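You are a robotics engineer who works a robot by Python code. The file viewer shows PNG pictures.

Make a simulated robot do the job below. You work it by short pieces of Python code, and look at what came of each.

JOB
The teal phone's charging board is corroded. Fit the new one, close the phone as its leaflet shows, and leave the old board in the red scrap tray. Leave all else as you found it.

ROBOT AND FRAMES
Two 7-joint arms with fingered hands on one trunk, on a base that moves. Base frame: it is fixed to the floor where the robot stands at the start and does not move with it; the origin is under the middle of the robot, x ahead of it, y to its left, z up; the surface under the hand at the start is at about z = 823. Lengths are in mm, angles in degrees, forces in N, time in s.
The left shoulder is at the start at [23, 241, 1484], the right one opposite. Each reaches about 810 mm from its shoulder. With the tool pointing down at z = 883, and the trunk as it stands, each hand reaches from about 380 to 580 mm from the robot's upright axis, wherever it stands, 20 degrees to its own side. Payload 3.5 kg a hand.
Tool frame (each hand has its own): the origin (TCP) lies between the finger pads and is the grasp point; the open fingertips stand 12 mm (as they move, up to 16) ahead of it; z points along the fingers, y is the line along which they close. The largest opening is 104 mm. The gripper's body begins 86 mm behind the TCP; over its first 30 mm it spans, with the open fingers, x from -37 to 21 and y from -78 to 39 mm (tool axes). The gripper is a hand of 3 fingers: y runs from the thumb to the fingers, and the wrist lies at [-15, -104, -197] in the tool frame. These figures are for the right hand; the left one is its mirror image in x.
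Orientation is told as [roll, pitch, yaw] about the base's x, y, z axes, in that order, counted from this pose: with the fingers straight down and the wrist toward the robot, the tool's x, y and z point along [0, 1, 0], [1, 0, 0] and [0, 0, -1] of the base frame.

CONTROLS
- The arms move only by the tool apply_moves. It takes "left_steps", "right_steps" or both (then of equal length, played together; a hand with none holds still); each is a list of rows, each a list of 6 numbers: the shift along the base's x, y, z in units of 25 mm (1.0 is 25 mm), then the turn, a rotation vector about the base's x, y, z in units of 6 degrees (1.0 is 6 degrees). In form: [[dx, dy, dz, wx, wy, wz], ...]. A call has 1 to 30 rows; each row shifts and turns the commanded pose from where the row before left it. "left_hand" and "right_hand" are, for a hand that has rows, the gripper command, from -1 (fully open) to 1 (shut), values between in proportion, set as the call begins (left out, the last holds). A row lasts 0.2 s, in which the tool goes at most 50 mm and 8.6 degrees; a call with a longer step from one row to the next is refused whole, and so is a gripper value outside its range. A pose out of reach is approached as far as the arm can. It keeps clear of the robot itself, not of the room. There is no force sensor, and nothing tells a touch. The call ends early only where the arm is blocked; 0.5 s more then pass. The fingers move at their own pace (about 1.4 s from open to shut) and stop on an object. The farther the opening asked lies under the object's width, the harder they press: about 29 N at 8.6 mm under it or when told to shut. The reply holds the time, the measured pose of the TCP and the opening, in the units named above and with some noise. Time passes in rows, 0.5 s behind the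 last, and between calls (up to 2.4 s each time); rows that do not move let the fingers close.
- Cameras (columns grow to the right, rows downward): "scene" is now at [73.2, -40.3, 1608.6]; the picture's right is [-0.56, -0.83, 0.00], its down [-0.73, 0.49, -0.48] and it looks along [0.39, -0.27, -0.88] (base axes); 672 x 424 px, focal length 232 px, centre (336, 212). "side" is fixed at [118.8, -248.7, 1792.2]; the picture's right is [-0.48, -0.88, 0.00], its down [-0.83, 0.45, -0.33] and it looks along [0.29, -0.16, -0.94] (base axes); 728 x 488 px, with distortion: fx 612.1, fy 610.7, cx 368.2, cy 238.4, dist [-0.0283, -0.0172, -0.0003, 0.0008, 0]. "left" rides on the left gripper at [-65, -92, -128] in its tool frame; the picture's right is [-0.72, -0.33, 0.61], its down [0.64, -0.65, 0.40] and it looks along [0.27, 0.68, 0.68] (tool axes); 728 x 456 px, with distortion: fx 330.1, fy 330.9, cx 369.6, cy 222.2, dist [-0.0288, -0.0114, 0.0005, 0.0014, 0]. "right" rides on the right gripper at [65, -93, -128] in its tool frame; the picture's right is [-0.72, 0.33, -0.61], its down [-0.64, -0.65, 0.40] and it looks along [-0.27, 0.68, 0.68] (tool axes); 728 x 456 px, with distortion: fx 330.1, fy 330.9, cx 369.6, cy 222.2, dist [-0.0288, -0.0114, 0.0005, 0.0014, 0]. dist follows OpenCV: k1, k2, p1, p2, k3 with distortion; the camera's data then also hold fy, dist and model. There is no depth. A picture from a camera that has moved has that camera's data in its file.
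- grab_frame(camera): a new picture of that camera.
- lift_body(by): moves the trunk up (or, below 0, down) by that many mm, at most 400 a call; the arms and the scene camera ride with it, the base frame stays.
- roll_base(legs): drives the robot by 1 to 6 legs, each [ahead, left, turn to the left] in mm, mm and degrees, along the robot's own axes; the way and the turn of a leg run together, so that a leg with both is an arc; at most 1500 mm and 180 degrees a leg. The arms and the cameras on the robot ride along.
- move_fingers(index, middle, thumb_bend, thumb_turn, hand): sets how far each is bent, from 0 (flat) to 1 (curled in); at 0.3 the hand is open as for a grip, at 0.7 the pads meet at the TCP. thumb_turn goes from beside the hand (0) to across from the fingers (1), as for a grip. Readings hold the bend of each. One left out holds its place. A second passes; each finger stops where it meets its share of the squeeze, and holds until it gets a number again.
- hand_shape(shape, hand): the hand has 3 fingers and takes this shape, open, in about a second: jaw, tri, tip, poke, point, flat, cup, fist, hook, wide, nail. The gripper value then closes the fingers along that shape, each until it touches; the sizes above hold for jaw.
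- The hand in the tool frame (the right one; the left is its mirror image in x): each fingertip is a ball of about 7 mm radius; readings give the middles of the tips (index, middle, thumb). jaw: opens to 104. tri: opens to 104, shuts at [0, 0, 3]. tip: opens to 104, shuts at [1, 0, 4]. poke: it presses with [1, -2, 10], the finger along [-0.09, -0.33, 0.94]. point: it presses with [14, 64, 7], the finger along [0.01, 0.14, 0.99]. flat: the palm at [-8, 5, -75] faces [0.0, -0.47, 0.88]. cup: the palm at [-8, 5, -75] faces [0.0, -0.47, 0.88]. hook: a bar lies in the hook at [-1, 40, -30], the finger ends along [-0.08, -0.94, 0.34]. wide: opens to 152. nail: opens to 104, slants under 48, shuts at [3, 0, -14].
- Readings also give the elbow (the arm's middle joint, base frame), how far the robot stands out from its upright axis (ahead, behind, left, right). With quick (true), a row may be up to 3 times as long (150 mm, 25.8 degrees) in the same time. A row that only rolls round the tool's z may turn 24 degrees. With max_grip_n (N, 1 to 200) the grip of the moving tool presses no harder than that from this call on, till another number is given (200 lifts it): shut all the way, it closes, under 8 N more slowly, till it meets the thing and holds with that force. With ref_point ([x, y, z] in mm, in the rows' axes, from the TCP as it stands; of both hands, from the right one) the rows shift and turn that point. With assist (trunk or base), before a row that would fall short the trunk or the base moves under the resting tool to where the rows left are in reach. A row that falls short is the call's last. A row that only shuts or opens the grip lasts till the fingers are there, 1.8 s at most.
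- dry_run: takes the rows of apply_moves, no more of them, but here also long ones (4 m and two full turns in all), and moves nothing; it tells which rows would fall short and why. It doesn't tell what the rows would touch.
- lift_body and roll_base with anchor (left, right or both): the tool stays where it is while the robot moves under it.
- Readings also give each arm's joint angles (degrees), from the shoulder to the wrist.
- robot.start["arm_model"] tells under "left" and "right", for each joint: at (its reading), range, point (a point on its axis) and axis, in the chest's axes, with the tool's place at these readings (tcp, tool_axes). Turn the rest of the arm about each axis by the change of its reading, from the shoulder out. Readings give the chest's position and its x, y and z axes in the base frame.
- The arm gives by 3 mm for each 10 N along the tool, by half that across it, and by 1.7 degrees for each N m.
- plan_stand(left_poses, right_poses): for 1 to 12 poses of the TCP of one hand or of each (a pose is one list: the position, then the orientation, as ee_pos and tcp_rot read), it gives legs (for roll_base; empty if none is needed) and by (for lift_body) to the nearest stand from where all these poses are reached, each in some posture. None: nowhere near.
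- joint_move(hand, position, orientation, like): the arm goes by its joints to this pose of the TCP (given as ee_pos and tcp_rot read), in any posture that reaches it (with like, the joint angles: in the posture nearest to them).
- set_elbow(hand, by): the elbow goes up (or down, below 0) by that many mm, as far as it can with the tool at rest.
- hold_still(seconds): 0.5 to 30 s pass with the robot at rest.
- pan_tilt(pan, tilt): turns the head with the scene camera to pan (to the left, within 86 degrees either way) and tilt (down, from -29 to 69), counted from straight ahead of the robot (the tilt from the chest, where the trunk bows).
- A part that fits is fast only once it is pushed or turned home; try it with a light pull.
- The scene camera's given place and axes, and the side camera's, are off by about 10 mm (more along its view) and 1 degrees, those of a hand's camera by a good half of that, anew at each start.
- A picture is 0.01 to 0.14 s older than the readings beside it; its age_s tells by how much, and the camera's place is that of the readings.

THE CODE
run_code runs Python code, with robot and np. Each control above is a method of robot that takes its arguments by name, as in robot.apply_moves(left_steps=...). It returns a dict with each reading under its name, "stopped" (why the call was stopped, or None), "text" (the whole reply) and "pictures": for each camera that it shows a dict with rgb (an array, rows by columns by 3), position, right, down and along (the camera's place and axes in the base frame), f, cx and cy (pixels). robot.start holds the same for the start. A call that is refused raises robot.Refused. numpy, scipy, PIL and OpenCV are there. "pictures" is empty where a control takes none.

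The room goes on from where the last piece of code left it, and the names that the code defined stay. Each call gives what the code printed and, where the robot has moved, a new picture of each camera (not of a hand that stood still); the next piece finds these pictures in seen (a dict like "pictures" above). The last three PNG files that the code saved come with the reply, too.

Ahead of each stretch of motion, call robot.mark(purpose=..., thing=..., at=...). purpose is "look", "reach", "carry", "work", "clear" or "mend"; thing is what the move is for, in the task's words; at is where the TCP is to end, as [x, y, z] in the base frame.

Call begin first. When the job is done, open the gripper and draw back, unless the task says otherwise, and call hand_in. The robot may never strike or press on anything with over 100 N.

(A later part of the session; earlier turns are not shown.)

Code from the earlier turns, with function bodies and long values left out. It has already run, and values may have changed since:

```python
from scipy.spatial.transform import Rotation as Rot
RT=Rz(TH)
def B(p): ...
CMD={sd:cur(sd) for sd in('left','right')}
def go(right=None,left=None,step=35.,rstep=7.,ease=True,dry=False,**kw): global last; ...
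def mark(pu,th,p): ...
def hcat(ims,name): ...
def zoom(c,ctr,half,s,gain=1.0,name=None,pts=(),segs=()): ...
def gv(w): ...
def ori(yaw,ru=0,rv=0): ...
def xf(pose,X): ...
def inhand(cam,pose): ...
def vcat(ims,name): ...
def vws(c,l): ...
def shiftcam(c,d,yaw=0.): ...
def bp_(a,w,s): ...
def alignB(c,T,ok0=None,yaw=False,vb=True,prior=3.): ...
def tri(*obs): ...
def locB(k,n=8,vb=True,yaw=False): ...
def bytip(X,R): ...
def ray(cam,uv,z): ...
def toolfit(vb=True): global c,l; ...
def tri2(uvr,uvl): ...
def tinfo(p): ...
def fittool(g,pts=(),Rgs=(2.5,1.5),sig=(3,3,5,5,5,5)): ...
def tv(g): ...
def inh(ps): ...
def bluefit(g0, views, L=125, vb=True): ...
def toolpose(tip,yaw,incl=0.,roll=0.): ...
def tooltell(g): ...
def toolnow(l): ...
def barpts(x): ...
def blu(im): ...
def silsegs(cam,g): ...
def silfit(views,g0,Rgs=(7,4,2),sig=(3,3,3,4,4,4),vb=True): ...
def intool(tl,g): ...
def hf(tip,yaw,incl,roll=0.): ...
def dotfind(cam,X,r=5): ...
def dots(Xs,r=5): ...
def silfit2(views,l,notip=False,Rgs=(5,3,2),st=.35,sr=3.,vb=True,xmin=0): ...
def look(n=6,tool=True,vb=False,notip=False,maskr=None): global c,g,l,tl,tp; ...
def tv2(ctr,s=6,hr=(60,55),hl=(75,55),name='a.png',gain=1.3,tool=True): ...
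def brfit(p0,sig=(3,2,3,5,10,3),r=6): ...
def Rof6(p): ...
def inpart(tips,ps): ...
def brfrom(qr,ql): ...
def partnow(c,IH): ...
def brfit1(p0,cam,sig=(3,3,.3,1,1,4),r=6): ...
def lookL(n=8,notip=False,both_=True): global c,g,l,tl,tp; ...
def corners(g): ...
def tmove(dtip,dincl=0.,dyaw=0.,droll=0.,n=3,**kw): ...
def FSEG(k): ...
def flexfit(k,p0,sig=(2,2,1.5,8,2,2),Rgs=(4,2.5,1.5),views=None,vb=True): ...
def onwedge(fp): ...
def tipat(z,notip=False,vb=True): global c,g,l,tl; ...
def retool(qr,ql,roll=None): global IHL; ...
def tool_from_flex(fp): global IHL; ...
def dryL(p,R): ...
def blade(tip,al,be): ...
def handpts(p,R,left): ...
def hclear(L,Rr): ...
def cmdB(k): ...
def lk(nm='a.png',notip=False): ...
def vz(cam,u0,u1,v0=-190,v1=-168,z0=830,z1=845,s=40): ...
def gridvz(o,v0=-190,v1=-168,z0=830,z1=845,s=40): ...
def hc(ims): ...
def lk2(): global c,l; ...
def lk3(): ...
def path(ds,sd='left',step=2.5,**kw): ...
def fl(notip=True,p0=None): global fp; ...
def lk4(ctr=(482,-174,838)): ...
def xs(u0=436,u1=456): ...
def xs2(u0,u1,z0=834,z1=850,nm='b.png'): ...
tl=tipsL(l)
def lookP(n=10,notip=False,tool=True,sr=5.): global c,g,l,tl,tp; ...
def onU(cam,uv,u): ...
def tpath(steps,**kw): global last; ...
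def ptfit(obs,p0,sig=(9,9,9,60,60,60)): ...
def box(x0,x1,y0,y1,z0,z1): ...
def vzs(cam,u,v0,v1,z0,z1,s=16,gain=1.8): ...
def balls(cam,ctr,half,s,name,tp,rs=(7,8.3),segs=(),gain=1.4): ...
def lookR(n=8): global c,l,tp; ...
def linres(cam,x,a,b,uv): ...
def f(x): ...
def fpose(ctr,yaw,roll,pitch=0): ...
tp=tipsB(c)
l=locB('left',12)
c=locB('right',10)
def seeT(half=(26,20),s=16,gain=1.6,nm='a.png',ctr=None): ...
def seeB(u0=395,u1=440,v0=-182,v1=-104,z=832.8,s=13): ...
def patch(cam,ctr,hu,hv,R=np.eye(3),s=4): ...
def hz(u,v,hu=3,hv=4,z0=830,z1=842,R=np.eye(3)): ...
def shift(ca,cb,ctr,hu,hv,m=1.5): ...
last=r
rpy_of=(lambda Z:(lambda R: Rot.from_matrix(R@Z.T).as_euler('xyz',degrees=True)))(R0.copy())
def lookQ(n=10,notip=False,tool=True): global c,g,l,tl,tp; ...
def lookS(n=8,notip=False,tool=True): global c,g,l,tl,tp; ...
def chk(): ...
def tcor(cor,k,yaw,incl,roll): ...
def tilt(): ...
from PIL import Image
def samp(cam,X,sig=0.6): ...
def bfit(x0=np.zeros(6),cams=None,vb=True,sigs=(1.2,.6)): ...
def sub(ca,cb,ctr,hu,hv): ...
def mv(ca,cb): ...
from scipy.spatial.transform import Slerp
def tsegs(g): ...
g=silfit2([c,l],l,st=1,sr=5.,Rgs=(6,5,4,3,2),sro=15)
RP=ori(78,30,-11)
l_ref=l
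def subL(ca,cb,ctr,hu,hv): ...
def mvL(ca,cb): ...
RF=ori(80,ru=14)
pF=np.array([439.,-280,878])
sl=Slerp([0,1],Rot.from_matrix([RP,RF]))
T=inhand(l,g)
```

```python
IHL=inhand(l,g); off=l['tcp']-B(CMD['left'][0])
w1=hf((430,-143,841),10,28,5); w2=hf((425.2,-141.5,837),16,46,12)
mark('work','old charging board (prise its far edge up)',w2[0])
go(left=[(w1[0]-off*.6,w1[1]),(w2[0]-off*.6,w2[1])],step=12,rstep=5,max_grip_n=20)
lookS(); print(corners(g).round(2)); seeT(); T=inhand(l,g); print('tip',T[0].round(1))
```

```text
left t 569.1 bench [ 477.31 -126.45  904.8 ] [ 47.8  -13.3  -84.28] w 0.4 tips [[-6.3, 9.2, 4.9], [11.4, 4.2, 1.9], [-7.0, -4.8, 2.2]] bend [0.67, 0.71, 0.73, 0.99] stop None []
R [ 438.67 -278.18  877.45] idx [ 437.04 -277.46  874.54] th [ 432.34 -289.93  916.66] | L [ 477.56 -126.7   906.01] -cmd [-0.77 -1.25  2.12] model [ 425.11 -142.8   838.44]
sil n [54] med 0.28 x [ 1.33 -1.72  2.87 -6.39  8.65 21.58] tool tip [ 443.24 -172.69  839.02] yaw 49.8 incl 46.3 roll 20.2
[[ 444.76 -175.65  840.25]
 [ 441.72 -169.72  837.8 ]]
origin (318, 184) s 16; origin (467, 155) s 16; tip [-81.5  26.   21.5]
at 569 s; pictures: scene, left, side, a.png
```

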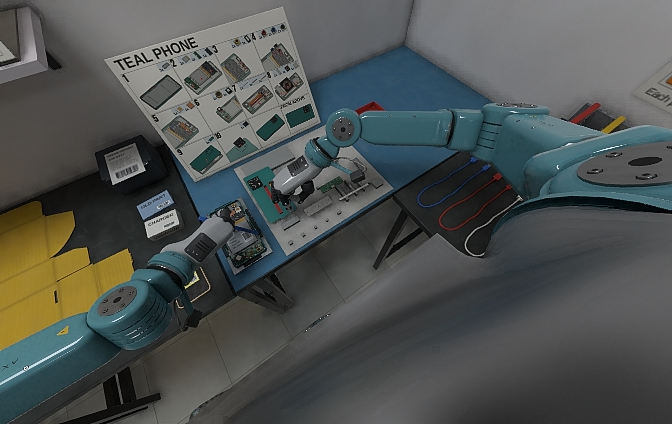

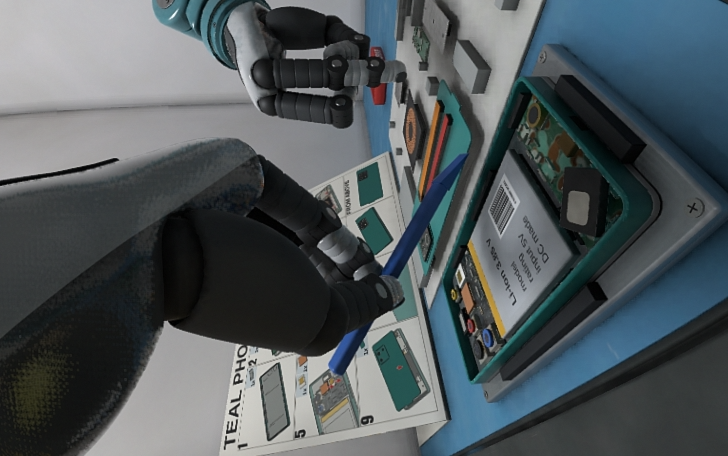

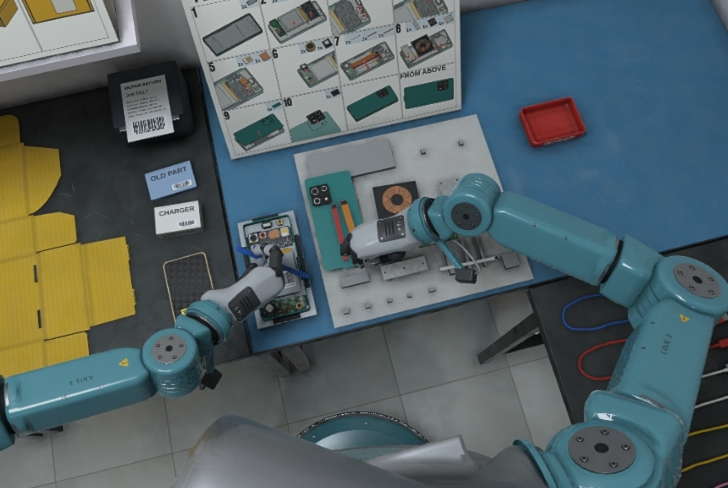

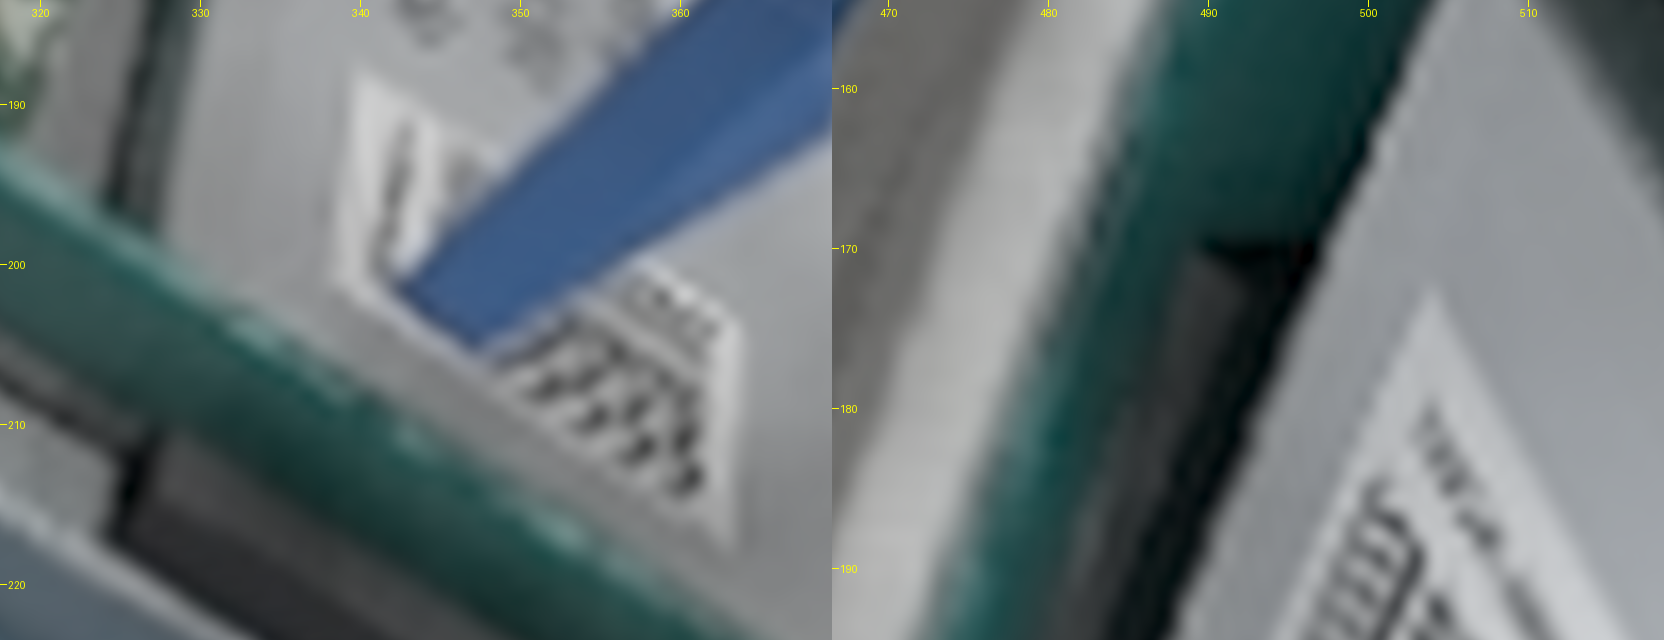

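```python
A=[tri2(a,b) for a,b in(((342.0,201.7),(466.5,156.0)),((347.5,205.3),(462.5,153.5)))]; print(A)
hcat([zoom(l,(455,170),(30,30),12,gain=1.6),zoom(l,(370,320),(55,65),6,gain=1.8),zoom(c,(400,150),(70,65),6,gain=1.8)],'a.png')
print(last['text'][-900:])
```

```text
[(array([ 437.95, -184.51,  849.16]), [2.33, 2.33]), (array([ 440.82, -188.71,  850.62]), [0.79, 0.79])]
origin (425, 140) s 12; origin (315, 255) s 6; origin (330, 85) s 6; _shape: jaw
left_bend: [0.67, 0.71, 0.73, 0.99]
left_fingertips: [[-6.3, 9.2, 4.9], [11.4, 4.2, 1.9], [-7.0, -4.8, 2.2]]
left_joint angles: [66.6, 43.0, -100.3, 123.3, -15.4, -40.8, 30.9]
left_elbow: [343.5, 177.4, 1095.0]
right_ee_pos: [352.9, -380.6, 876.1]
right_tcp_rot: [2.6, -14.0, 64.7]
right_width: 0.2
right_shape: poke
right_bend: [0.71, 0.93, 1.0, 1.0]
right_fingertips: [[1.6, -0.3, 3.0], [-9.5, -3.3, -47.6], [5.9, -2.8, -40.9]]
right_joint angles: [48.5, 50.9, -62.4, 106.8, 94.5, -45.9, -44.3]
right_elbow: [70.3, -666.7, 1075.6]
left joints allow a turn about the tool's z of: [70.0, -140.0]
trunk travel left (down, up): [-316.0, 438.0]
robot x, y, heading: [-23.2, -167.6, -14.5]
stands out: [476.0, 240.0, 491.0, 533.0]
chest position: [19.3, -178.8, 1222.2]
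chest axes: [[0.9624, -0.2463, -0.1146], [0.248, 0.9688, -0.0001], [0.111, -0.0283, 0.9934]]
head pan, tilt: [-34.0, 61.6]
at 569 s; pictures: none, as the robot has not moved
```

```python
tip=np.array([440.,-187,850]); d=l['tcp']+c['tcp']*0-tip
Rl=cmdB('left')[1]; gp=l['tcp']+Rl@[-6.5,2,7]; d=gp-tip; print(np.linalg.norm(d))
for ro in(15,30):
    P=toolpose(tip,np.degrees(np.arctan2(d[1],d[0])),np.degrees(np.arcsin(d[2]/np.linalg.norm(d))),ro)
    IHL=inhand(l,P); g=silfit2([c,l],l,st=2,sr=5.,Rgs=(7,5,4,3,2),sro=15)
T=inhand(l,g); print(T[0].round(1),T[1].round(2),[(T[0]+T[1]@[-s,0,3.5]).round(1) for s in(75,85,95)])
hcat([zoom(l,(455,175),(30,30),12,gain=1.6,segs=tsegs(g)),zoom(l,(370,320),(55,65),6,gain=1.8),zoom(c,(400,165),(70,65),6,gain=1.8,segs=tsegs(g))],'a.png')
```

```text
83.0668738008693
sil n [55, 74] med 0.16 x [ 0.23 -1.61 -0.06  3.98 -0.65  0.15] tool tip [ 438.52 -186.72  850.43] yaw 55.4 incl 34.0 roll 15.6
sil n [55, 74] med 0.16 x [  0.23  -0.67   0.24 -10.98  -0.62   0.24] tool tip [ 438.52 -186.72  850.43] yaw 55.4 incl 34.0 roll 15.7
[-79.6  41.7  11.6] [[-0.87  0.47  0.14]
 [ 0.49  0.79  0.37]
 [ 0.06  0.38 -0.92]] [array([-13.9,   6.4,   3.6]), array([-5.2,  1.5,  3. ]), array([ 3.5, -3.4,  2.4])]
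origin (425, 145) s 12; origin (315, 255) s 6; origin (330, 100) s 6;
at 569 s; pictures: none, as the robot has not moved
```

```python
hcat([zoom(l,(370,320),(55,60),6,gain=1.8),zoom(c,(410,150),(70,60),6,gain=1.8)],'a.png')
```

```text
origin (315, 260) s 6; origin (340, 90) s 6;
at 569 s; pictures: a.png
```

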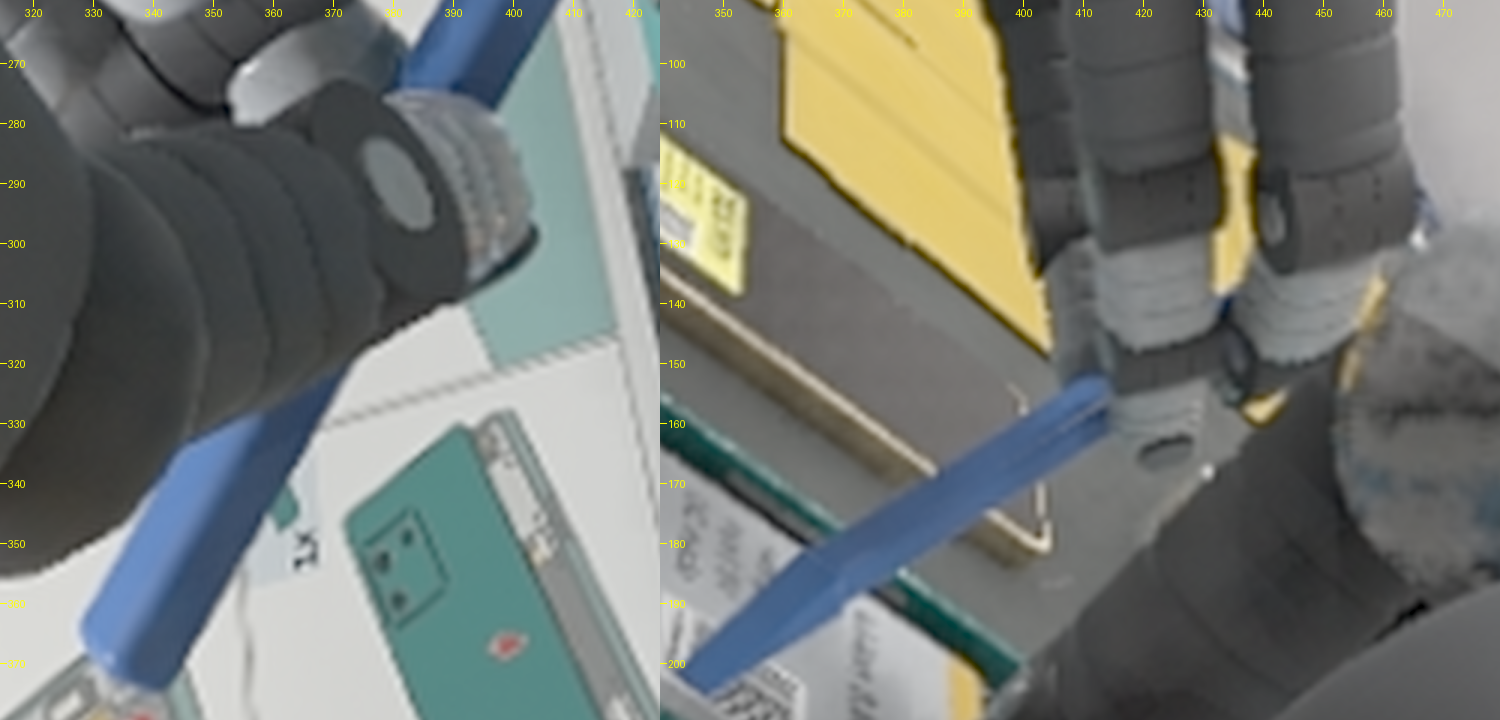

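```python
IHL=inhand(l,g); off=l['tcp']-B(CMD['left'][0])
w1=hf((424,-195,853),55,12,6); w2=hf((422,-196,845),55,0,0)
print(w2[0].round(1),rpy_of(RT@w2[1]),hclear(w2,cmdB('right')),[(w2[0]+w2[1]@q).round(1) for q in([-6.3,9.2,4.9],[11.4,4.2,1.9],[-7,-4.8,2.2],[0,40,-15],[0,-45,-50],[-65,-92,-128],[15,-104,-197])])
go(left=[(w1[0]-off*.5,w1[1]),(w2[0]-off*.3,w2[1])],step=12,rstep=5,dry=True)
```

```text
[ 473.9 -122.   851.4] [  8.49 -21.41 -81.45] (np.float64(72.0), (np.int64(1), np.int64(1)), array([ 476., -141.,  901.]), array([ 445., -256.,  925.])) [array([ 473.1, -134. ,  849.4]), array([ 486.1, -121.1,  852.8]), array([ 466.6, -121.6,  846.7]), array([ 484.5, -152.1,  879.8]), array([443.4, -69.9, 881. ]), array([346.7, -37.1, 926.8]), array([393.9,  27.3, 996.9])]
9 every row is in reach
left fingertips at the last pose, as now bent (base frame): [[422.0, -250.0, 849.0], [438.0, -241.0, 853.0], [419.0, -238.0, 847.0]]
at 569 s; pictures: scene, side
```

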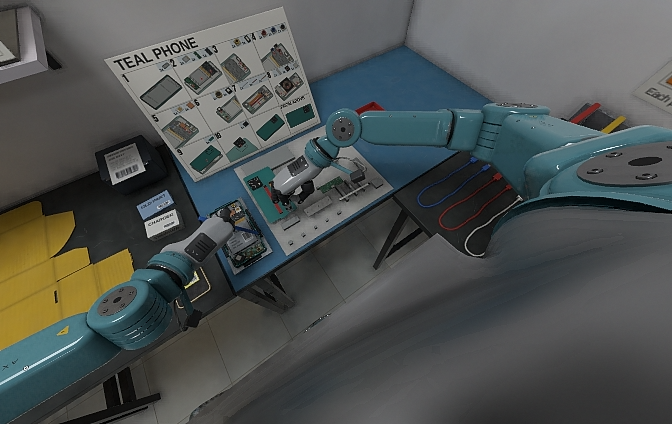

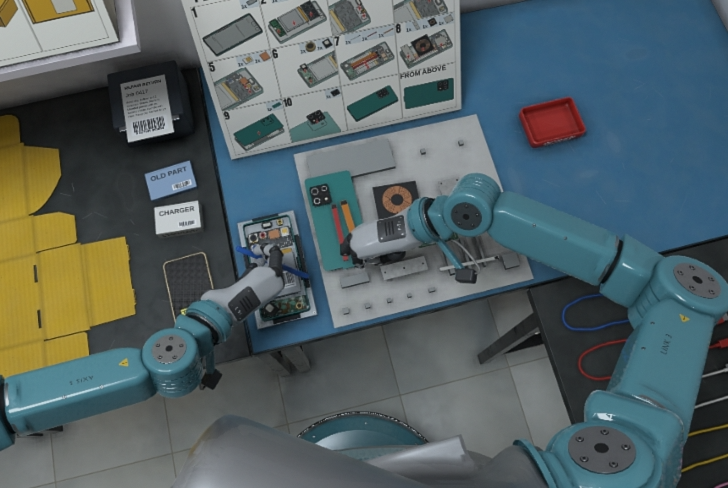

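```python
w2=hf((422,-196,845.5),55,0,-12)
mark('mend','pry tool (take it again squarely)',w2[0])
go(left=[(w1[0]-off*.5,w1[1]),(w2[0]-off*.3,w2[1])],step=12,rstep=5)
lookS(); T=inhand(l,g); print(T[0].round(1)); print(xf(g,[(0,0,0),(-20,0,0),(-88,0,0),(-127,0,0)]).round(1)); print(tl)
```

```text
left t 571.9 bench [ 474.53 -123.77  852.6 ] [  2.4  -10.8  -64.88] w 1.8 tips [[-3.2, 6.7, 4.3], [11.0, 4.4, 3.1], [-5.3, -3.9, 0.8]] bend [0.7, 0.71, 0.7, 1.0] stop None []
R [ 438.73 -278.31  877.59] idx [ 437.1  -277.58  874.68] th [ 432.4  -290.05  916.8 ] | L [ 475.51 -122.66  852.61] -cmd [ 0.24 -0.27  1.48] model [ 422.65 -195.98  845.8 ]
sil n [53, 77] med 0.22 x [ 2.06  0.75 -1.5  12.23 -7.24 -8.87] tool tip [ 412.28 -189.65  857.49] yaw 47.0 incl -7.7 roll 0.6
[-85.8  33.9  -2. ]
[[ 412.3 -189.7  857.5]
 [ 425.8 -175.2  854.8]
 [ 471.7 -125.8  845.6]
 [ 498.   -97.6  840.4]]
[[ 475.93 -130.65  849.51]
 [ 487.62 -122.27  850.83]
 [ 469.19 -121.61  850.88]]
at 572 s; pictures: scene, left, side
```

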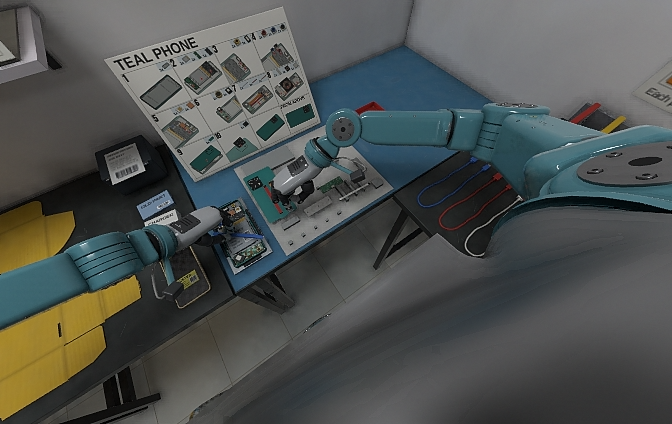

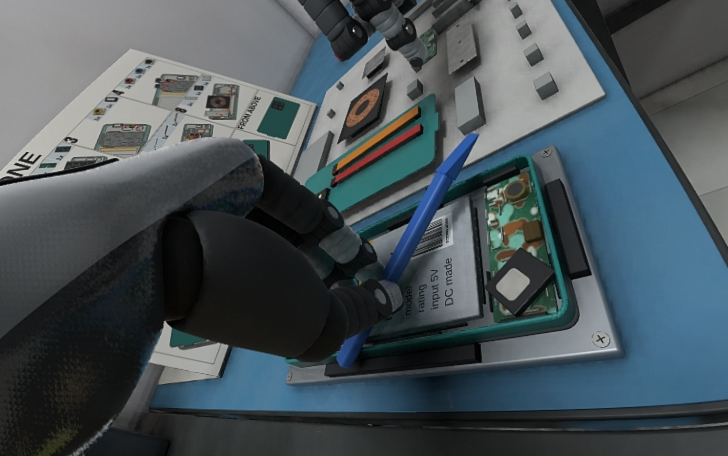

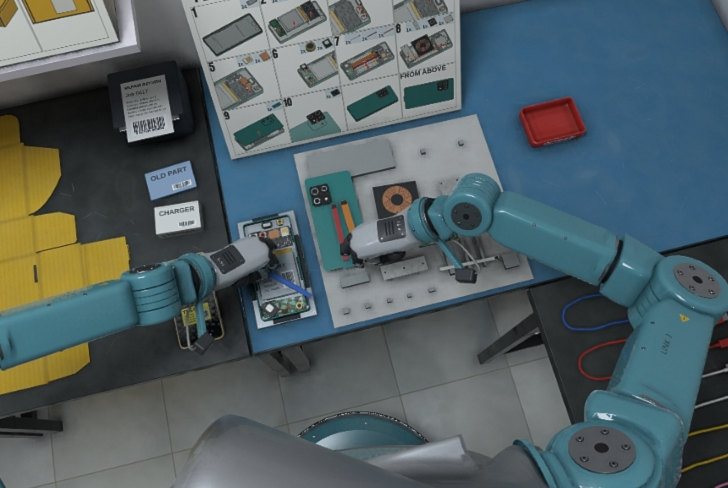

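```python
IHL=inhand(l,g); off=l['tcp']-B(CMD['left'][0])
w1=hf((420,-196,843.5),53,0,0); w2=hf((420,-196,841.0),53,0,0)
go(left=[(w1[0]-off,w1[1]),(w2[0]-off,w2[1])],step=3,rstep=3)
lookS(); T=inhand(l,g); print(T[0].round(1)); print(xf(g,[(0,0,0),(-20,0,0),(-88,0,0),(-127,0,0)]).round(1)); print(tl)
```

```text
left t 573.5 bench [ 473.75 -123.97  847.  ] [  9.5   -7.2  -60.08] w 0.4 tips [[-4.8, -5.1, -0.9], [11.3, 9.5, 5.0], [13.2, -0.1, -1.9]] bend [0.74, 0.68, 0.72, 1.0] stop None []
R [ 438.76 -278.39  877.49] idx [ 437.14 -277.66  874.57] th [ 432.43 -290.14  916.69] | L [ 474.75 -123.52  847.6 ] -cmd [-0.9  -0.8   0.52] model [ 418.77 -196.42  839.69]
sil n [3] med 0.44 x [ 0.04  0.22 -0.19  0.03 -4.82 -5.71] tool tip [ 411.67 -190.49  847.47] yaw 47.2 incl -4.6 roll 0.3
[-87.4  26.3 -11.2]
[[ 411.7 -190.5  847.5]
 [ 425.2 -175.9  845.9]
 [ 471.3 -126.1  840.4]
 [ 497.7  -97.6  837.3]]
[[ 467.99 -121.57  847.05]
 [ 490.02 -126.04  845.76]
 [ 485.45 -116.65  851.62]]
at 574 s; pictures: scene, left, side
```

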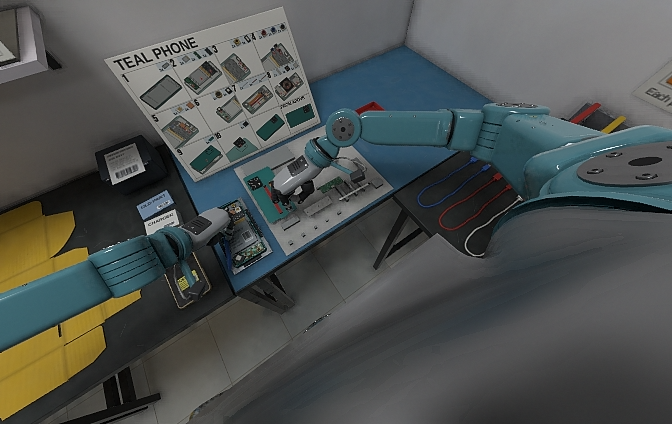

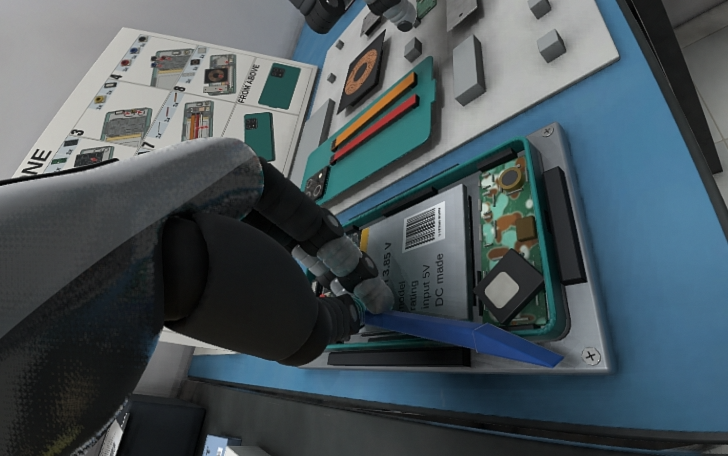

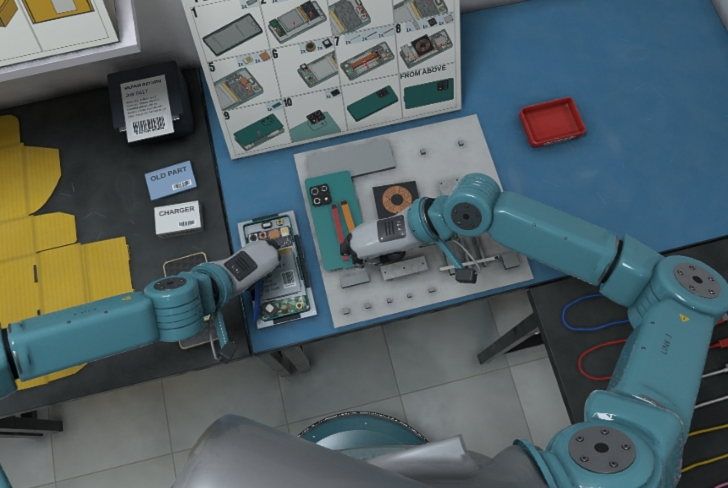

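```python
hcat([zoom(l,(540,355),(32,26),12,gain=1.8),zoom(c,(400,-95,843),(32,26),12,gain=1.8)],'a.png')
Image.fromarray(c['rgb'].astype(np.uint8)).crop((250,60,520,260)).resize((1350,1000),Image.LANCZOS).save('b.png')
```

```text
origin (508, 329) s 12; origin (285, 105) s 12;
at 574 s; pictures: a.png, b.png
```

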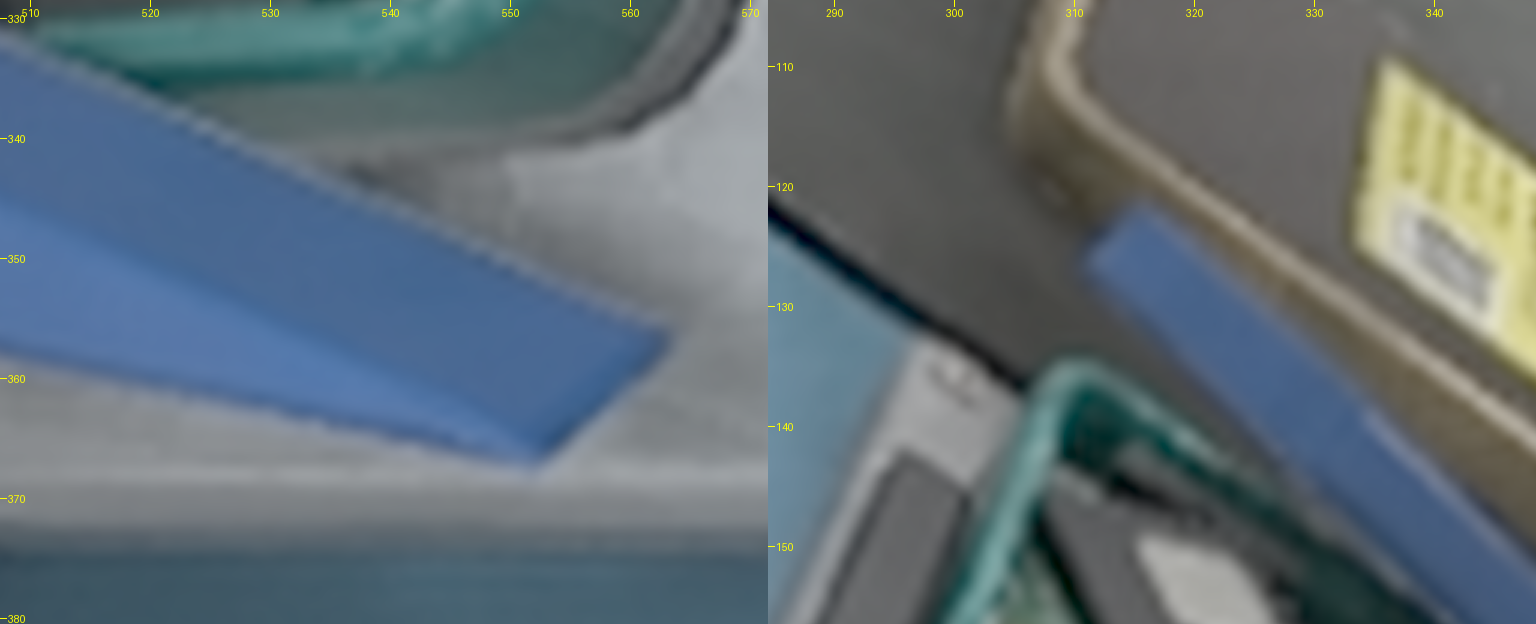

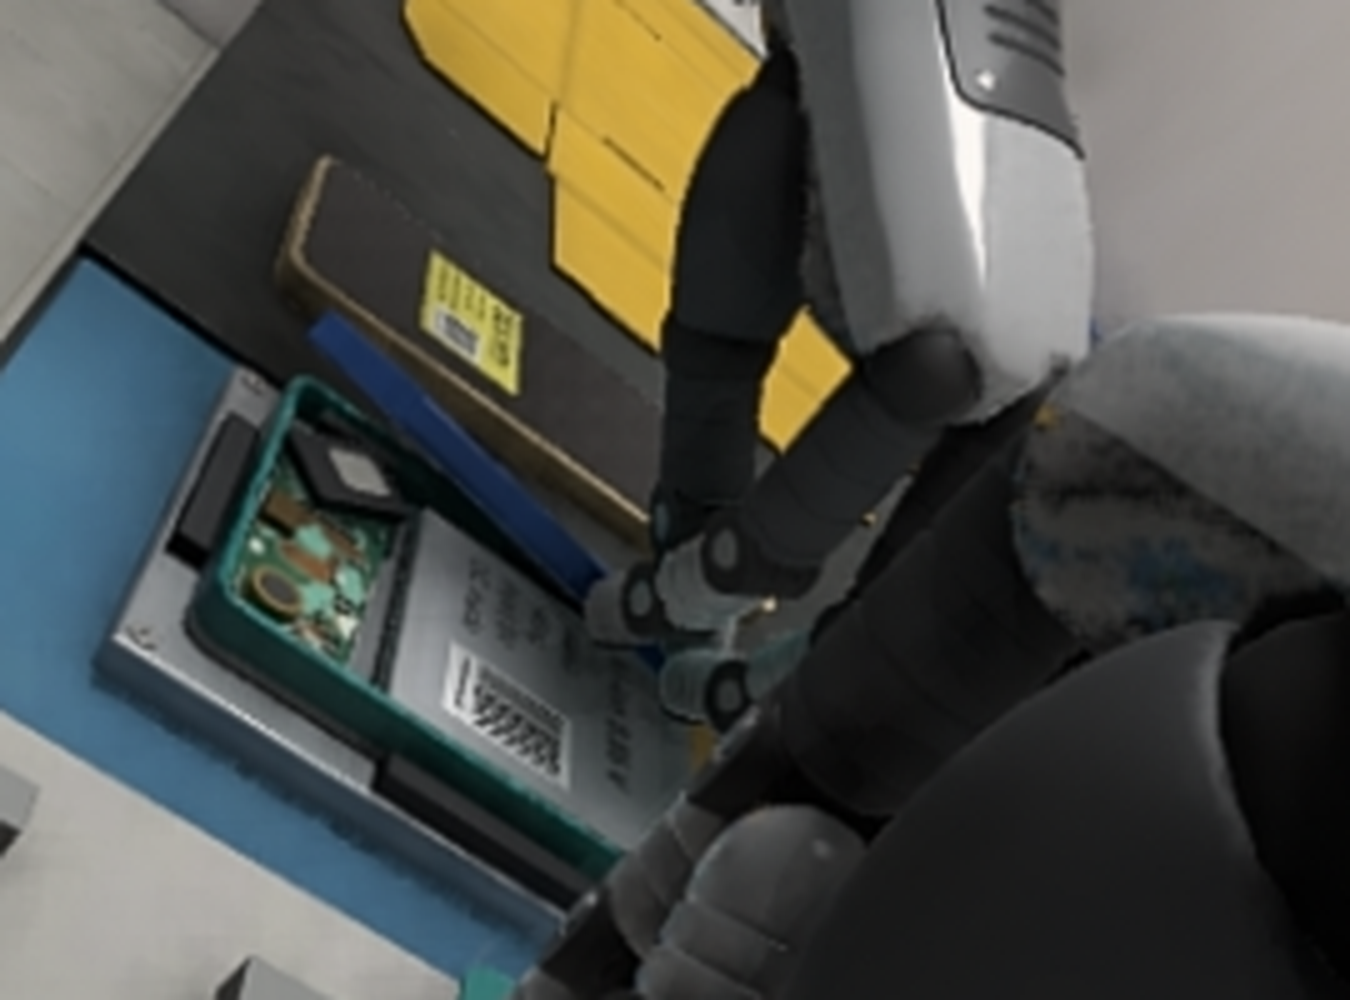

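```python
A=[tri2(a,b) for a,b in(((310.8,126.2),(563.5,356.3)),((316,121),(552,367.5)))]; print(A)
tip=(A[0][0]+A[1][0])/2; e=A[1][0]-A[0][0]; ro=-np.degrees(np.arcsin(e[2]/np.linalg.norm(e))); print(tip,np.linalg.norm(e),ro)
P=toolpose(tip,-17,-6,ro); IHL=inhand(l,P); g=silfit2([c,l],l,st=3,sr=5.,Rgs=(7,5,4,3,2),sro=15)
print(xf(g,[(0,0,0),(-40,0,0),(-88,0,0),(-127,0,0)]).round(1),xf(g,[(-70,0,3.5),(-88,0,3.5),(-100,0,3.5),(-127,0,3.5)]).round(1)); print(tl)
hcat([zoom(l,(450,330),(120,60),4,gain=1.8,segs=tsegs(g)),zoom(c,(355,165),(60,60),5,gain=1.8,segs=tsegs(g))],'a.png')
```

```text
[(array([392.35, -96.5 , 843.16]), [0.05, 0.05]), (array([393.52, -92.93, 849.07]), [0.22, 0.22])]
[392.94 -94.72 846.12] 6.999667357296773 -57.49758972455736
sil n [43, 40] med 0.22 x [ 0.32 -8.09 -3.29 -1.21 -1.85  4.89] tool tip [392.96 -94.44 845.98] yaw -12.8 incl -2.8 roll -58.9
[[ 393.   -94.4  846. ]
 [ 431.9 -103.3  844. ]
 [ 478.7 -114.   841.7]
 [ 516.6 -122.6  839.7]] [[ 460.5 -112.9  844.3]
 [ 478.1 -116.9  843.5]
 [ 489.8 -119.6  842.9]
 [ 516.1 -125.6  841.5]]
[[ 467.99 -121.57  847.05]
 [ 490.02 -126.04  845.76]
 [ 485.45 -116.65  851.62]]
origin (330, 270) s 4; origin (295, 105) s 5;
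at 574 s; pictures: a.png
```

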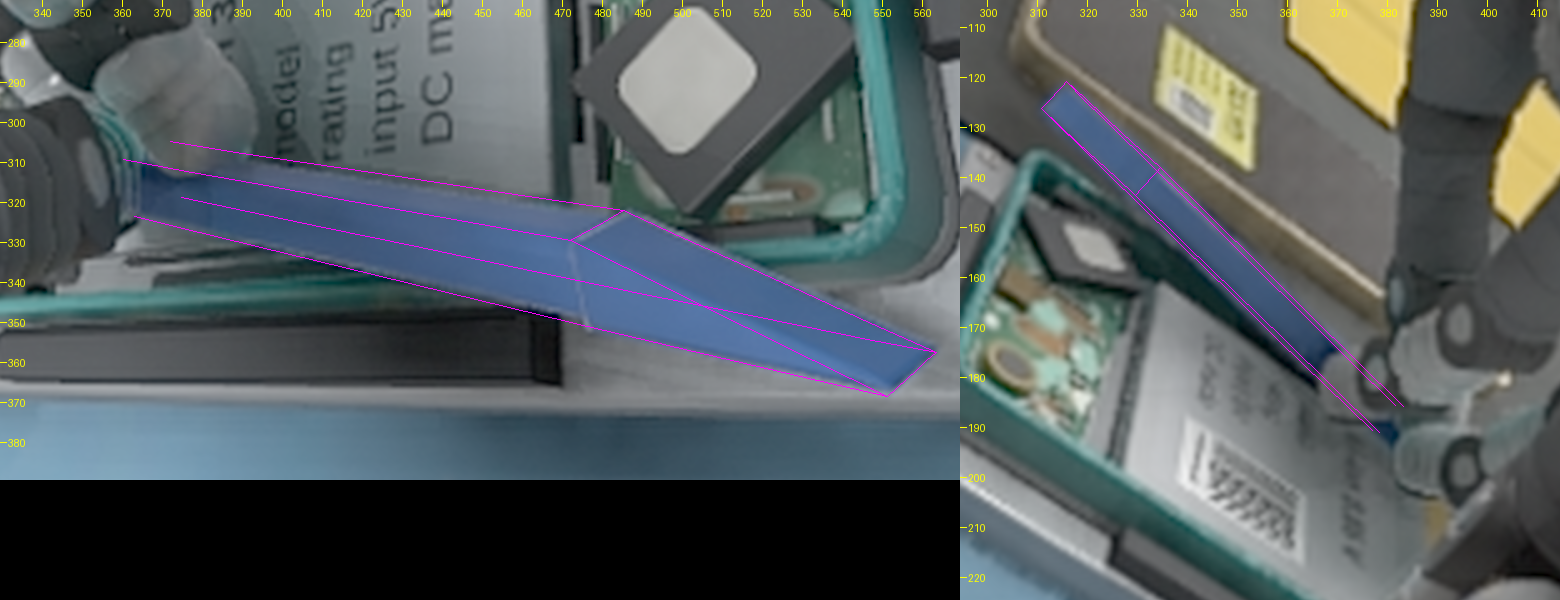

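```python
axp=np.array([485,-118,839.0]); axd=Rof6(g)[:,0]
p,R=cmdB('left'); wp=[]
for a in(10,20,30):
    dR=Rot.from_rotvec(np.radians(a)*axd).as_matrix(); wp.append((axp+dR@(p-axp),dR@R))
print(wp[-1][0].round(1),(wp[-1][1]@[0,0,1]).round(2),(wp[-1][0]+wp[-1][1]@[-65,-92,-128]).round(0))
GT=g.copy(); go(left=wp,step=3,rstep=5,ease=False)
lookS(tool=False)
P=toolpose(GT[:3],-12.8,-3.5,-30); IHL=inhand(l,P); g=silfit2([c,l],l,st=3,sr=5.,Rgs=(7,5,4,3,2),sro=15)
print(xf(g,[(0,0,3.5),(-45,0,3.5),(-88,0,3.5),(-127,0,3.5)]).round(1)); print(tl)
hcat([zoom(l,xf(g,[(-45,0,3)])[0],(120,70),4,gain=1.8,segs=tsegs(g)),zoom(c,(355,165),(60,56),5,gain=1.8,segs=tsegs(g))],'a.png')
```

```text
[ 476.8 -118.1  849.4] [ 0.1  -0.5  -0.86] [359. -24. 930.]
left t 575.2 bench [ 476.08 -118.7   850.3 ] [-13.1  -27.8  -51.58] w 0.0 tips [[-6.4, -6.1, -0.5], [11.3, 9.5, 5.0], [11.6, -1.3, -1.1]] bend [0.74, 0.68, 0.72, 1.0] stop None []
R [ 438.55 -278.51  877.63] idx [ 436.93 -277.78  874.72] th [ 432.21 -290.26  916.84] | L [ 475.38 -118.34  850.92] -cmd [-1.43 -0.2   1.53] model [392.45 -93.48 845.31]
sil n [38, 62] med 0.31 x [ 1.03  2.33 -1.72  1.99 -0.46  1.32] tool tip [390.99 -97.63 842.94] yaw -11.4 incl -3.3 roll -28.0
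[[ 390.8  -99.3  846. ]
 [ 434.9 -108.2  843.5]
 [ 477.  -116.7  841. ]
 [ 515.1 -124.4  838.8]]
[[ 466.67 -117.2   849.8 ]
 [ 490.49 -121.5   848.75]
 [ 484.16 -110.83  848.93]]
origin (323, 256) s 4; origin (295, 109) s 5;
at 575 s; pictures: scene, left, side, a.png
```

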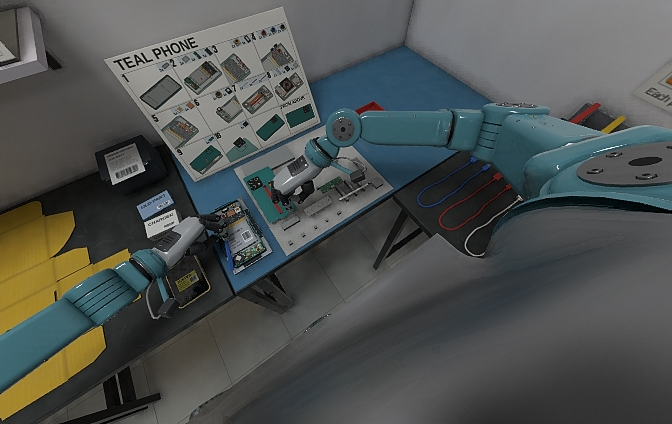

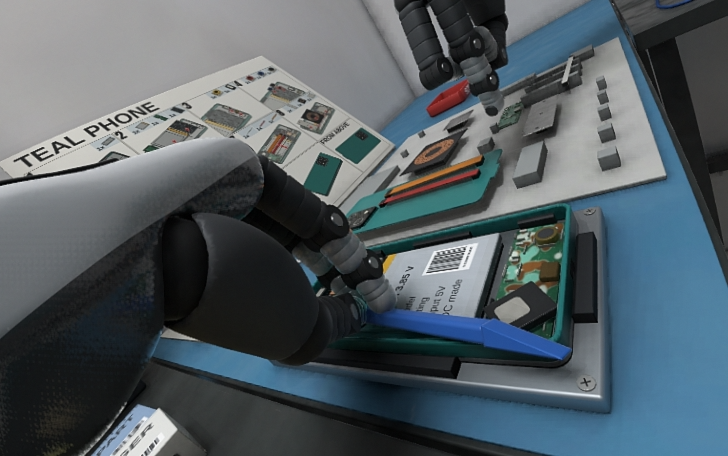

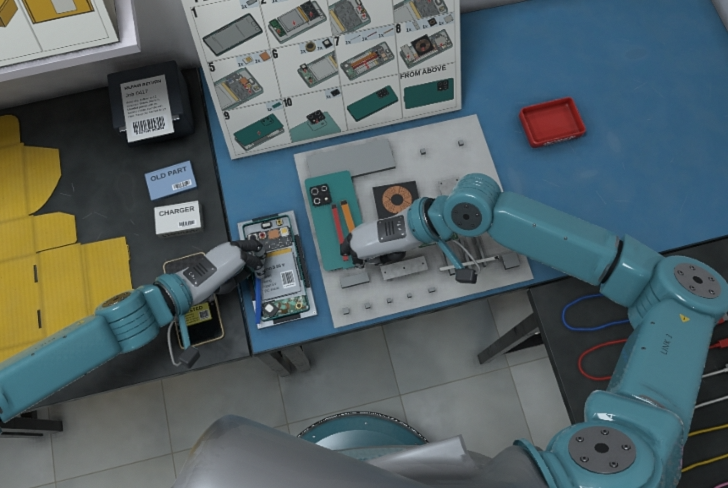

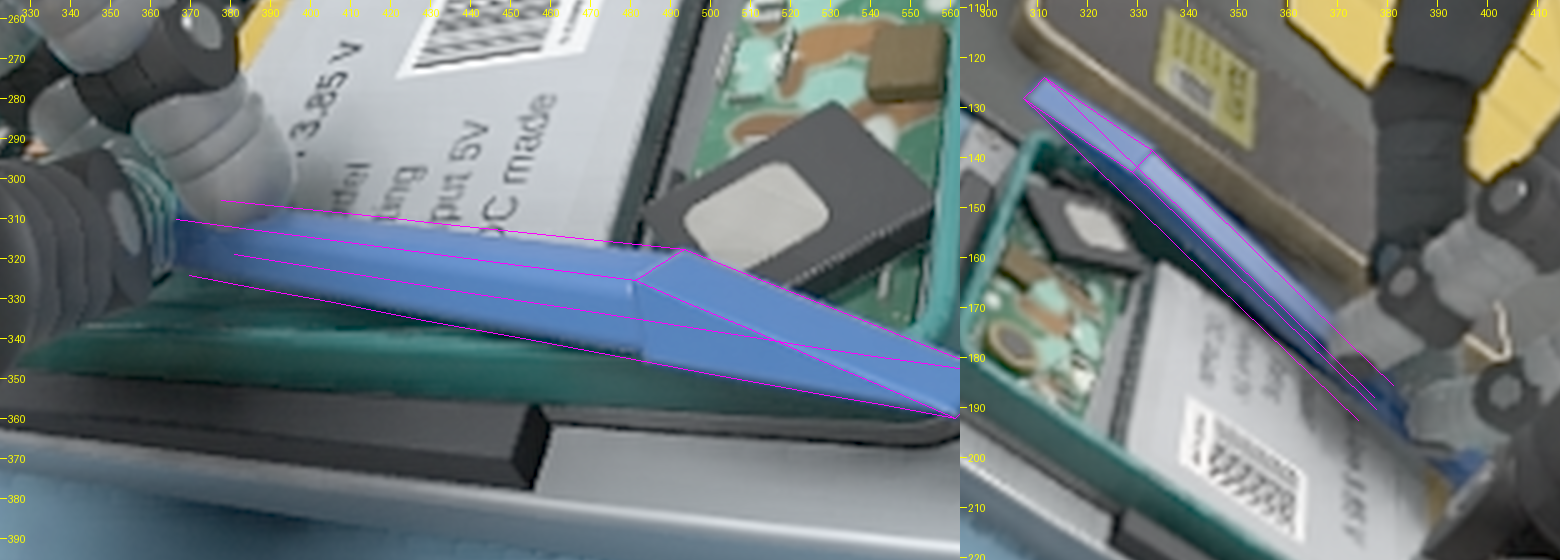

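```python
GT=g.copy()
path([(0,0,1.5),(0,0,3),(0,0,4),(0,0,5)],step=5,left_hand=gv(20),max_grip_n=10)
lookS(tool=False)
P=toolpose(GT[:3],-11.4,-3.5,-20); IHL=inhand(l,P); g=silfit2([c,l],l,st=3,sr=5.,Rgs=(7,5,4,3,2),sro=15)
print(xf(g,[(0,0,3.5),(-45,0,3.5),(-88,0,3.5),(-127,0,3.5)]).round(1)); print(tl)
hcat([zoom(l,xf(g,[(-55,0,3)])[0],(130,70),3.5,gain=1.8,segs=tsegs(g)),zoom(c,(355,165),(60,49),5,gain=1.8,segs=tsegs(g))],'a.png')
```

```text
left t 576.2 bench [ 475.59 -118.01  864.4 ] [-13.1  -27.7  -51.58] w 14.3 tips [[-7.9, 9.7, 2.8], [11.1, 16.3, 4.3], [7.6, -12.9, 1.7]] bend [0.7, 0.62, 0.64, 1.0] stop None []
R [ 438.74 -278.32  877.53] idx [ 437.11 -277.59  874.62] th [ 432.41 -290.07  916.74] | L [ 475.63 -118.24  863.46] -cmd [-1.18 -0.1   0.58] model [393.18 -94.42 858.64]
sil n [68, 66] med 0.28 x [-2.7   6.86  3.05  8.48 -1.46  7.77] tool tip [ 390.27 -118.9   841.94] yaw -3.5 incl -2.8 roll -11.9
[[ 390.4 -119.6  845.4]
 [ 435.2 -122.4  843.2]
 [ 478.1 -125.   841.1]
 [ 517.  -127.4  839.2]]
[[ 474.73 -130.49  867.11]
 [ 494.25 -125.85  865.07]
 [ 474.98 -106.14  854.5 ]]
origin (318, 250) s 3.5; origin (295, 116) s 5;
at 576 s; pictures: scene, left, side, a.png
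```

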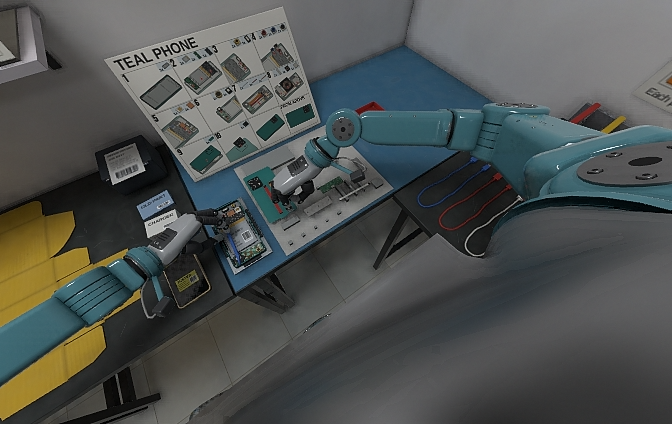

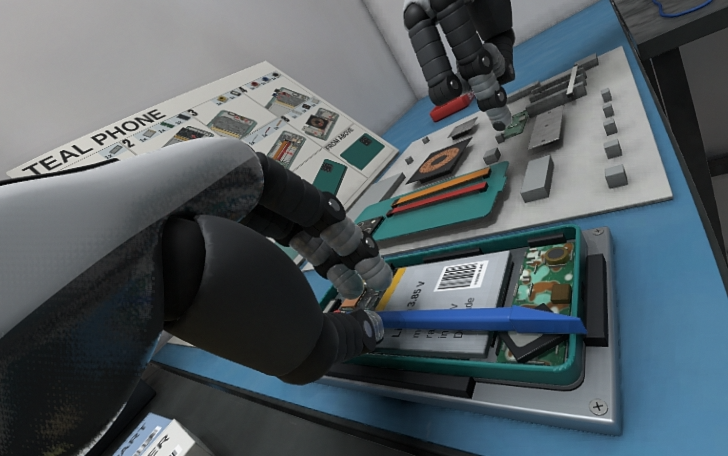

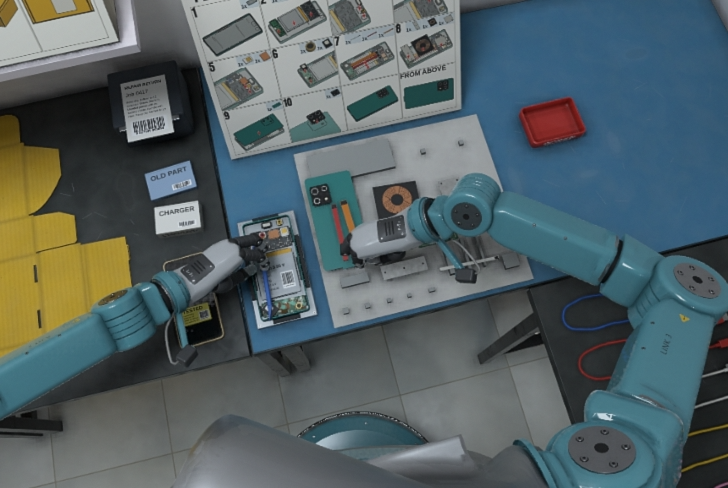

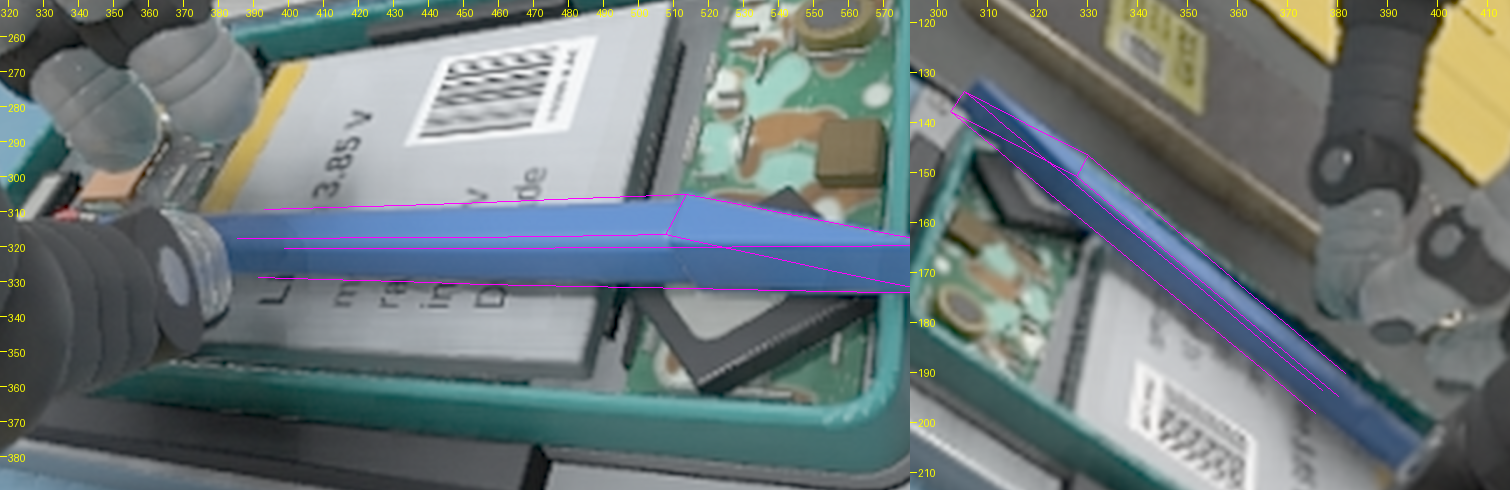

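```python
ax=xf(g,[(0,0,3.5)])[0]
P=toolpose((0,0,0),-3.5,-2.5,-90); P[:3]=ax-xf(P,[(0,0,3.5)])[0]+[2,0,-.5]
IHL=inhand(l,P); g=silfit2([c,l],l,st=3,sr=5.,Rgs=(6,5,4,3,2),sro=15)
print(xf(g,[(0,0,3.5),(-45,0,3.5),(-88,0,3.5),(-127,0,3.5)]).round(1))
hcat([zoom(l,xf(g,[(-25,0,3)])[0],(80,50),5,gain=1.8,segs=tsegs(g)),zoom(c,(350,165),(60,42),6,gain=1.8,segs=tsegs(g))],'a.png')
```

```text
sil n [71, 68] med 0.25 x [ 1.78 -0.1   0.06 -4.23 -0.7   0.57] tool tip [ 390.69 -117.22  844.31] yaw -2.8 incl -1.9 roll -85.3
[[ 390.5 -120.7  844.1]
 [ 435.4 -122.9  842.6]
 [ 478.4 -125.   841.1]
 [ 517.3 -127.   839.8]]
origin (432, 269) s 5; origin (290, 123) s 6;
at 576 s; pictures: a.png
```

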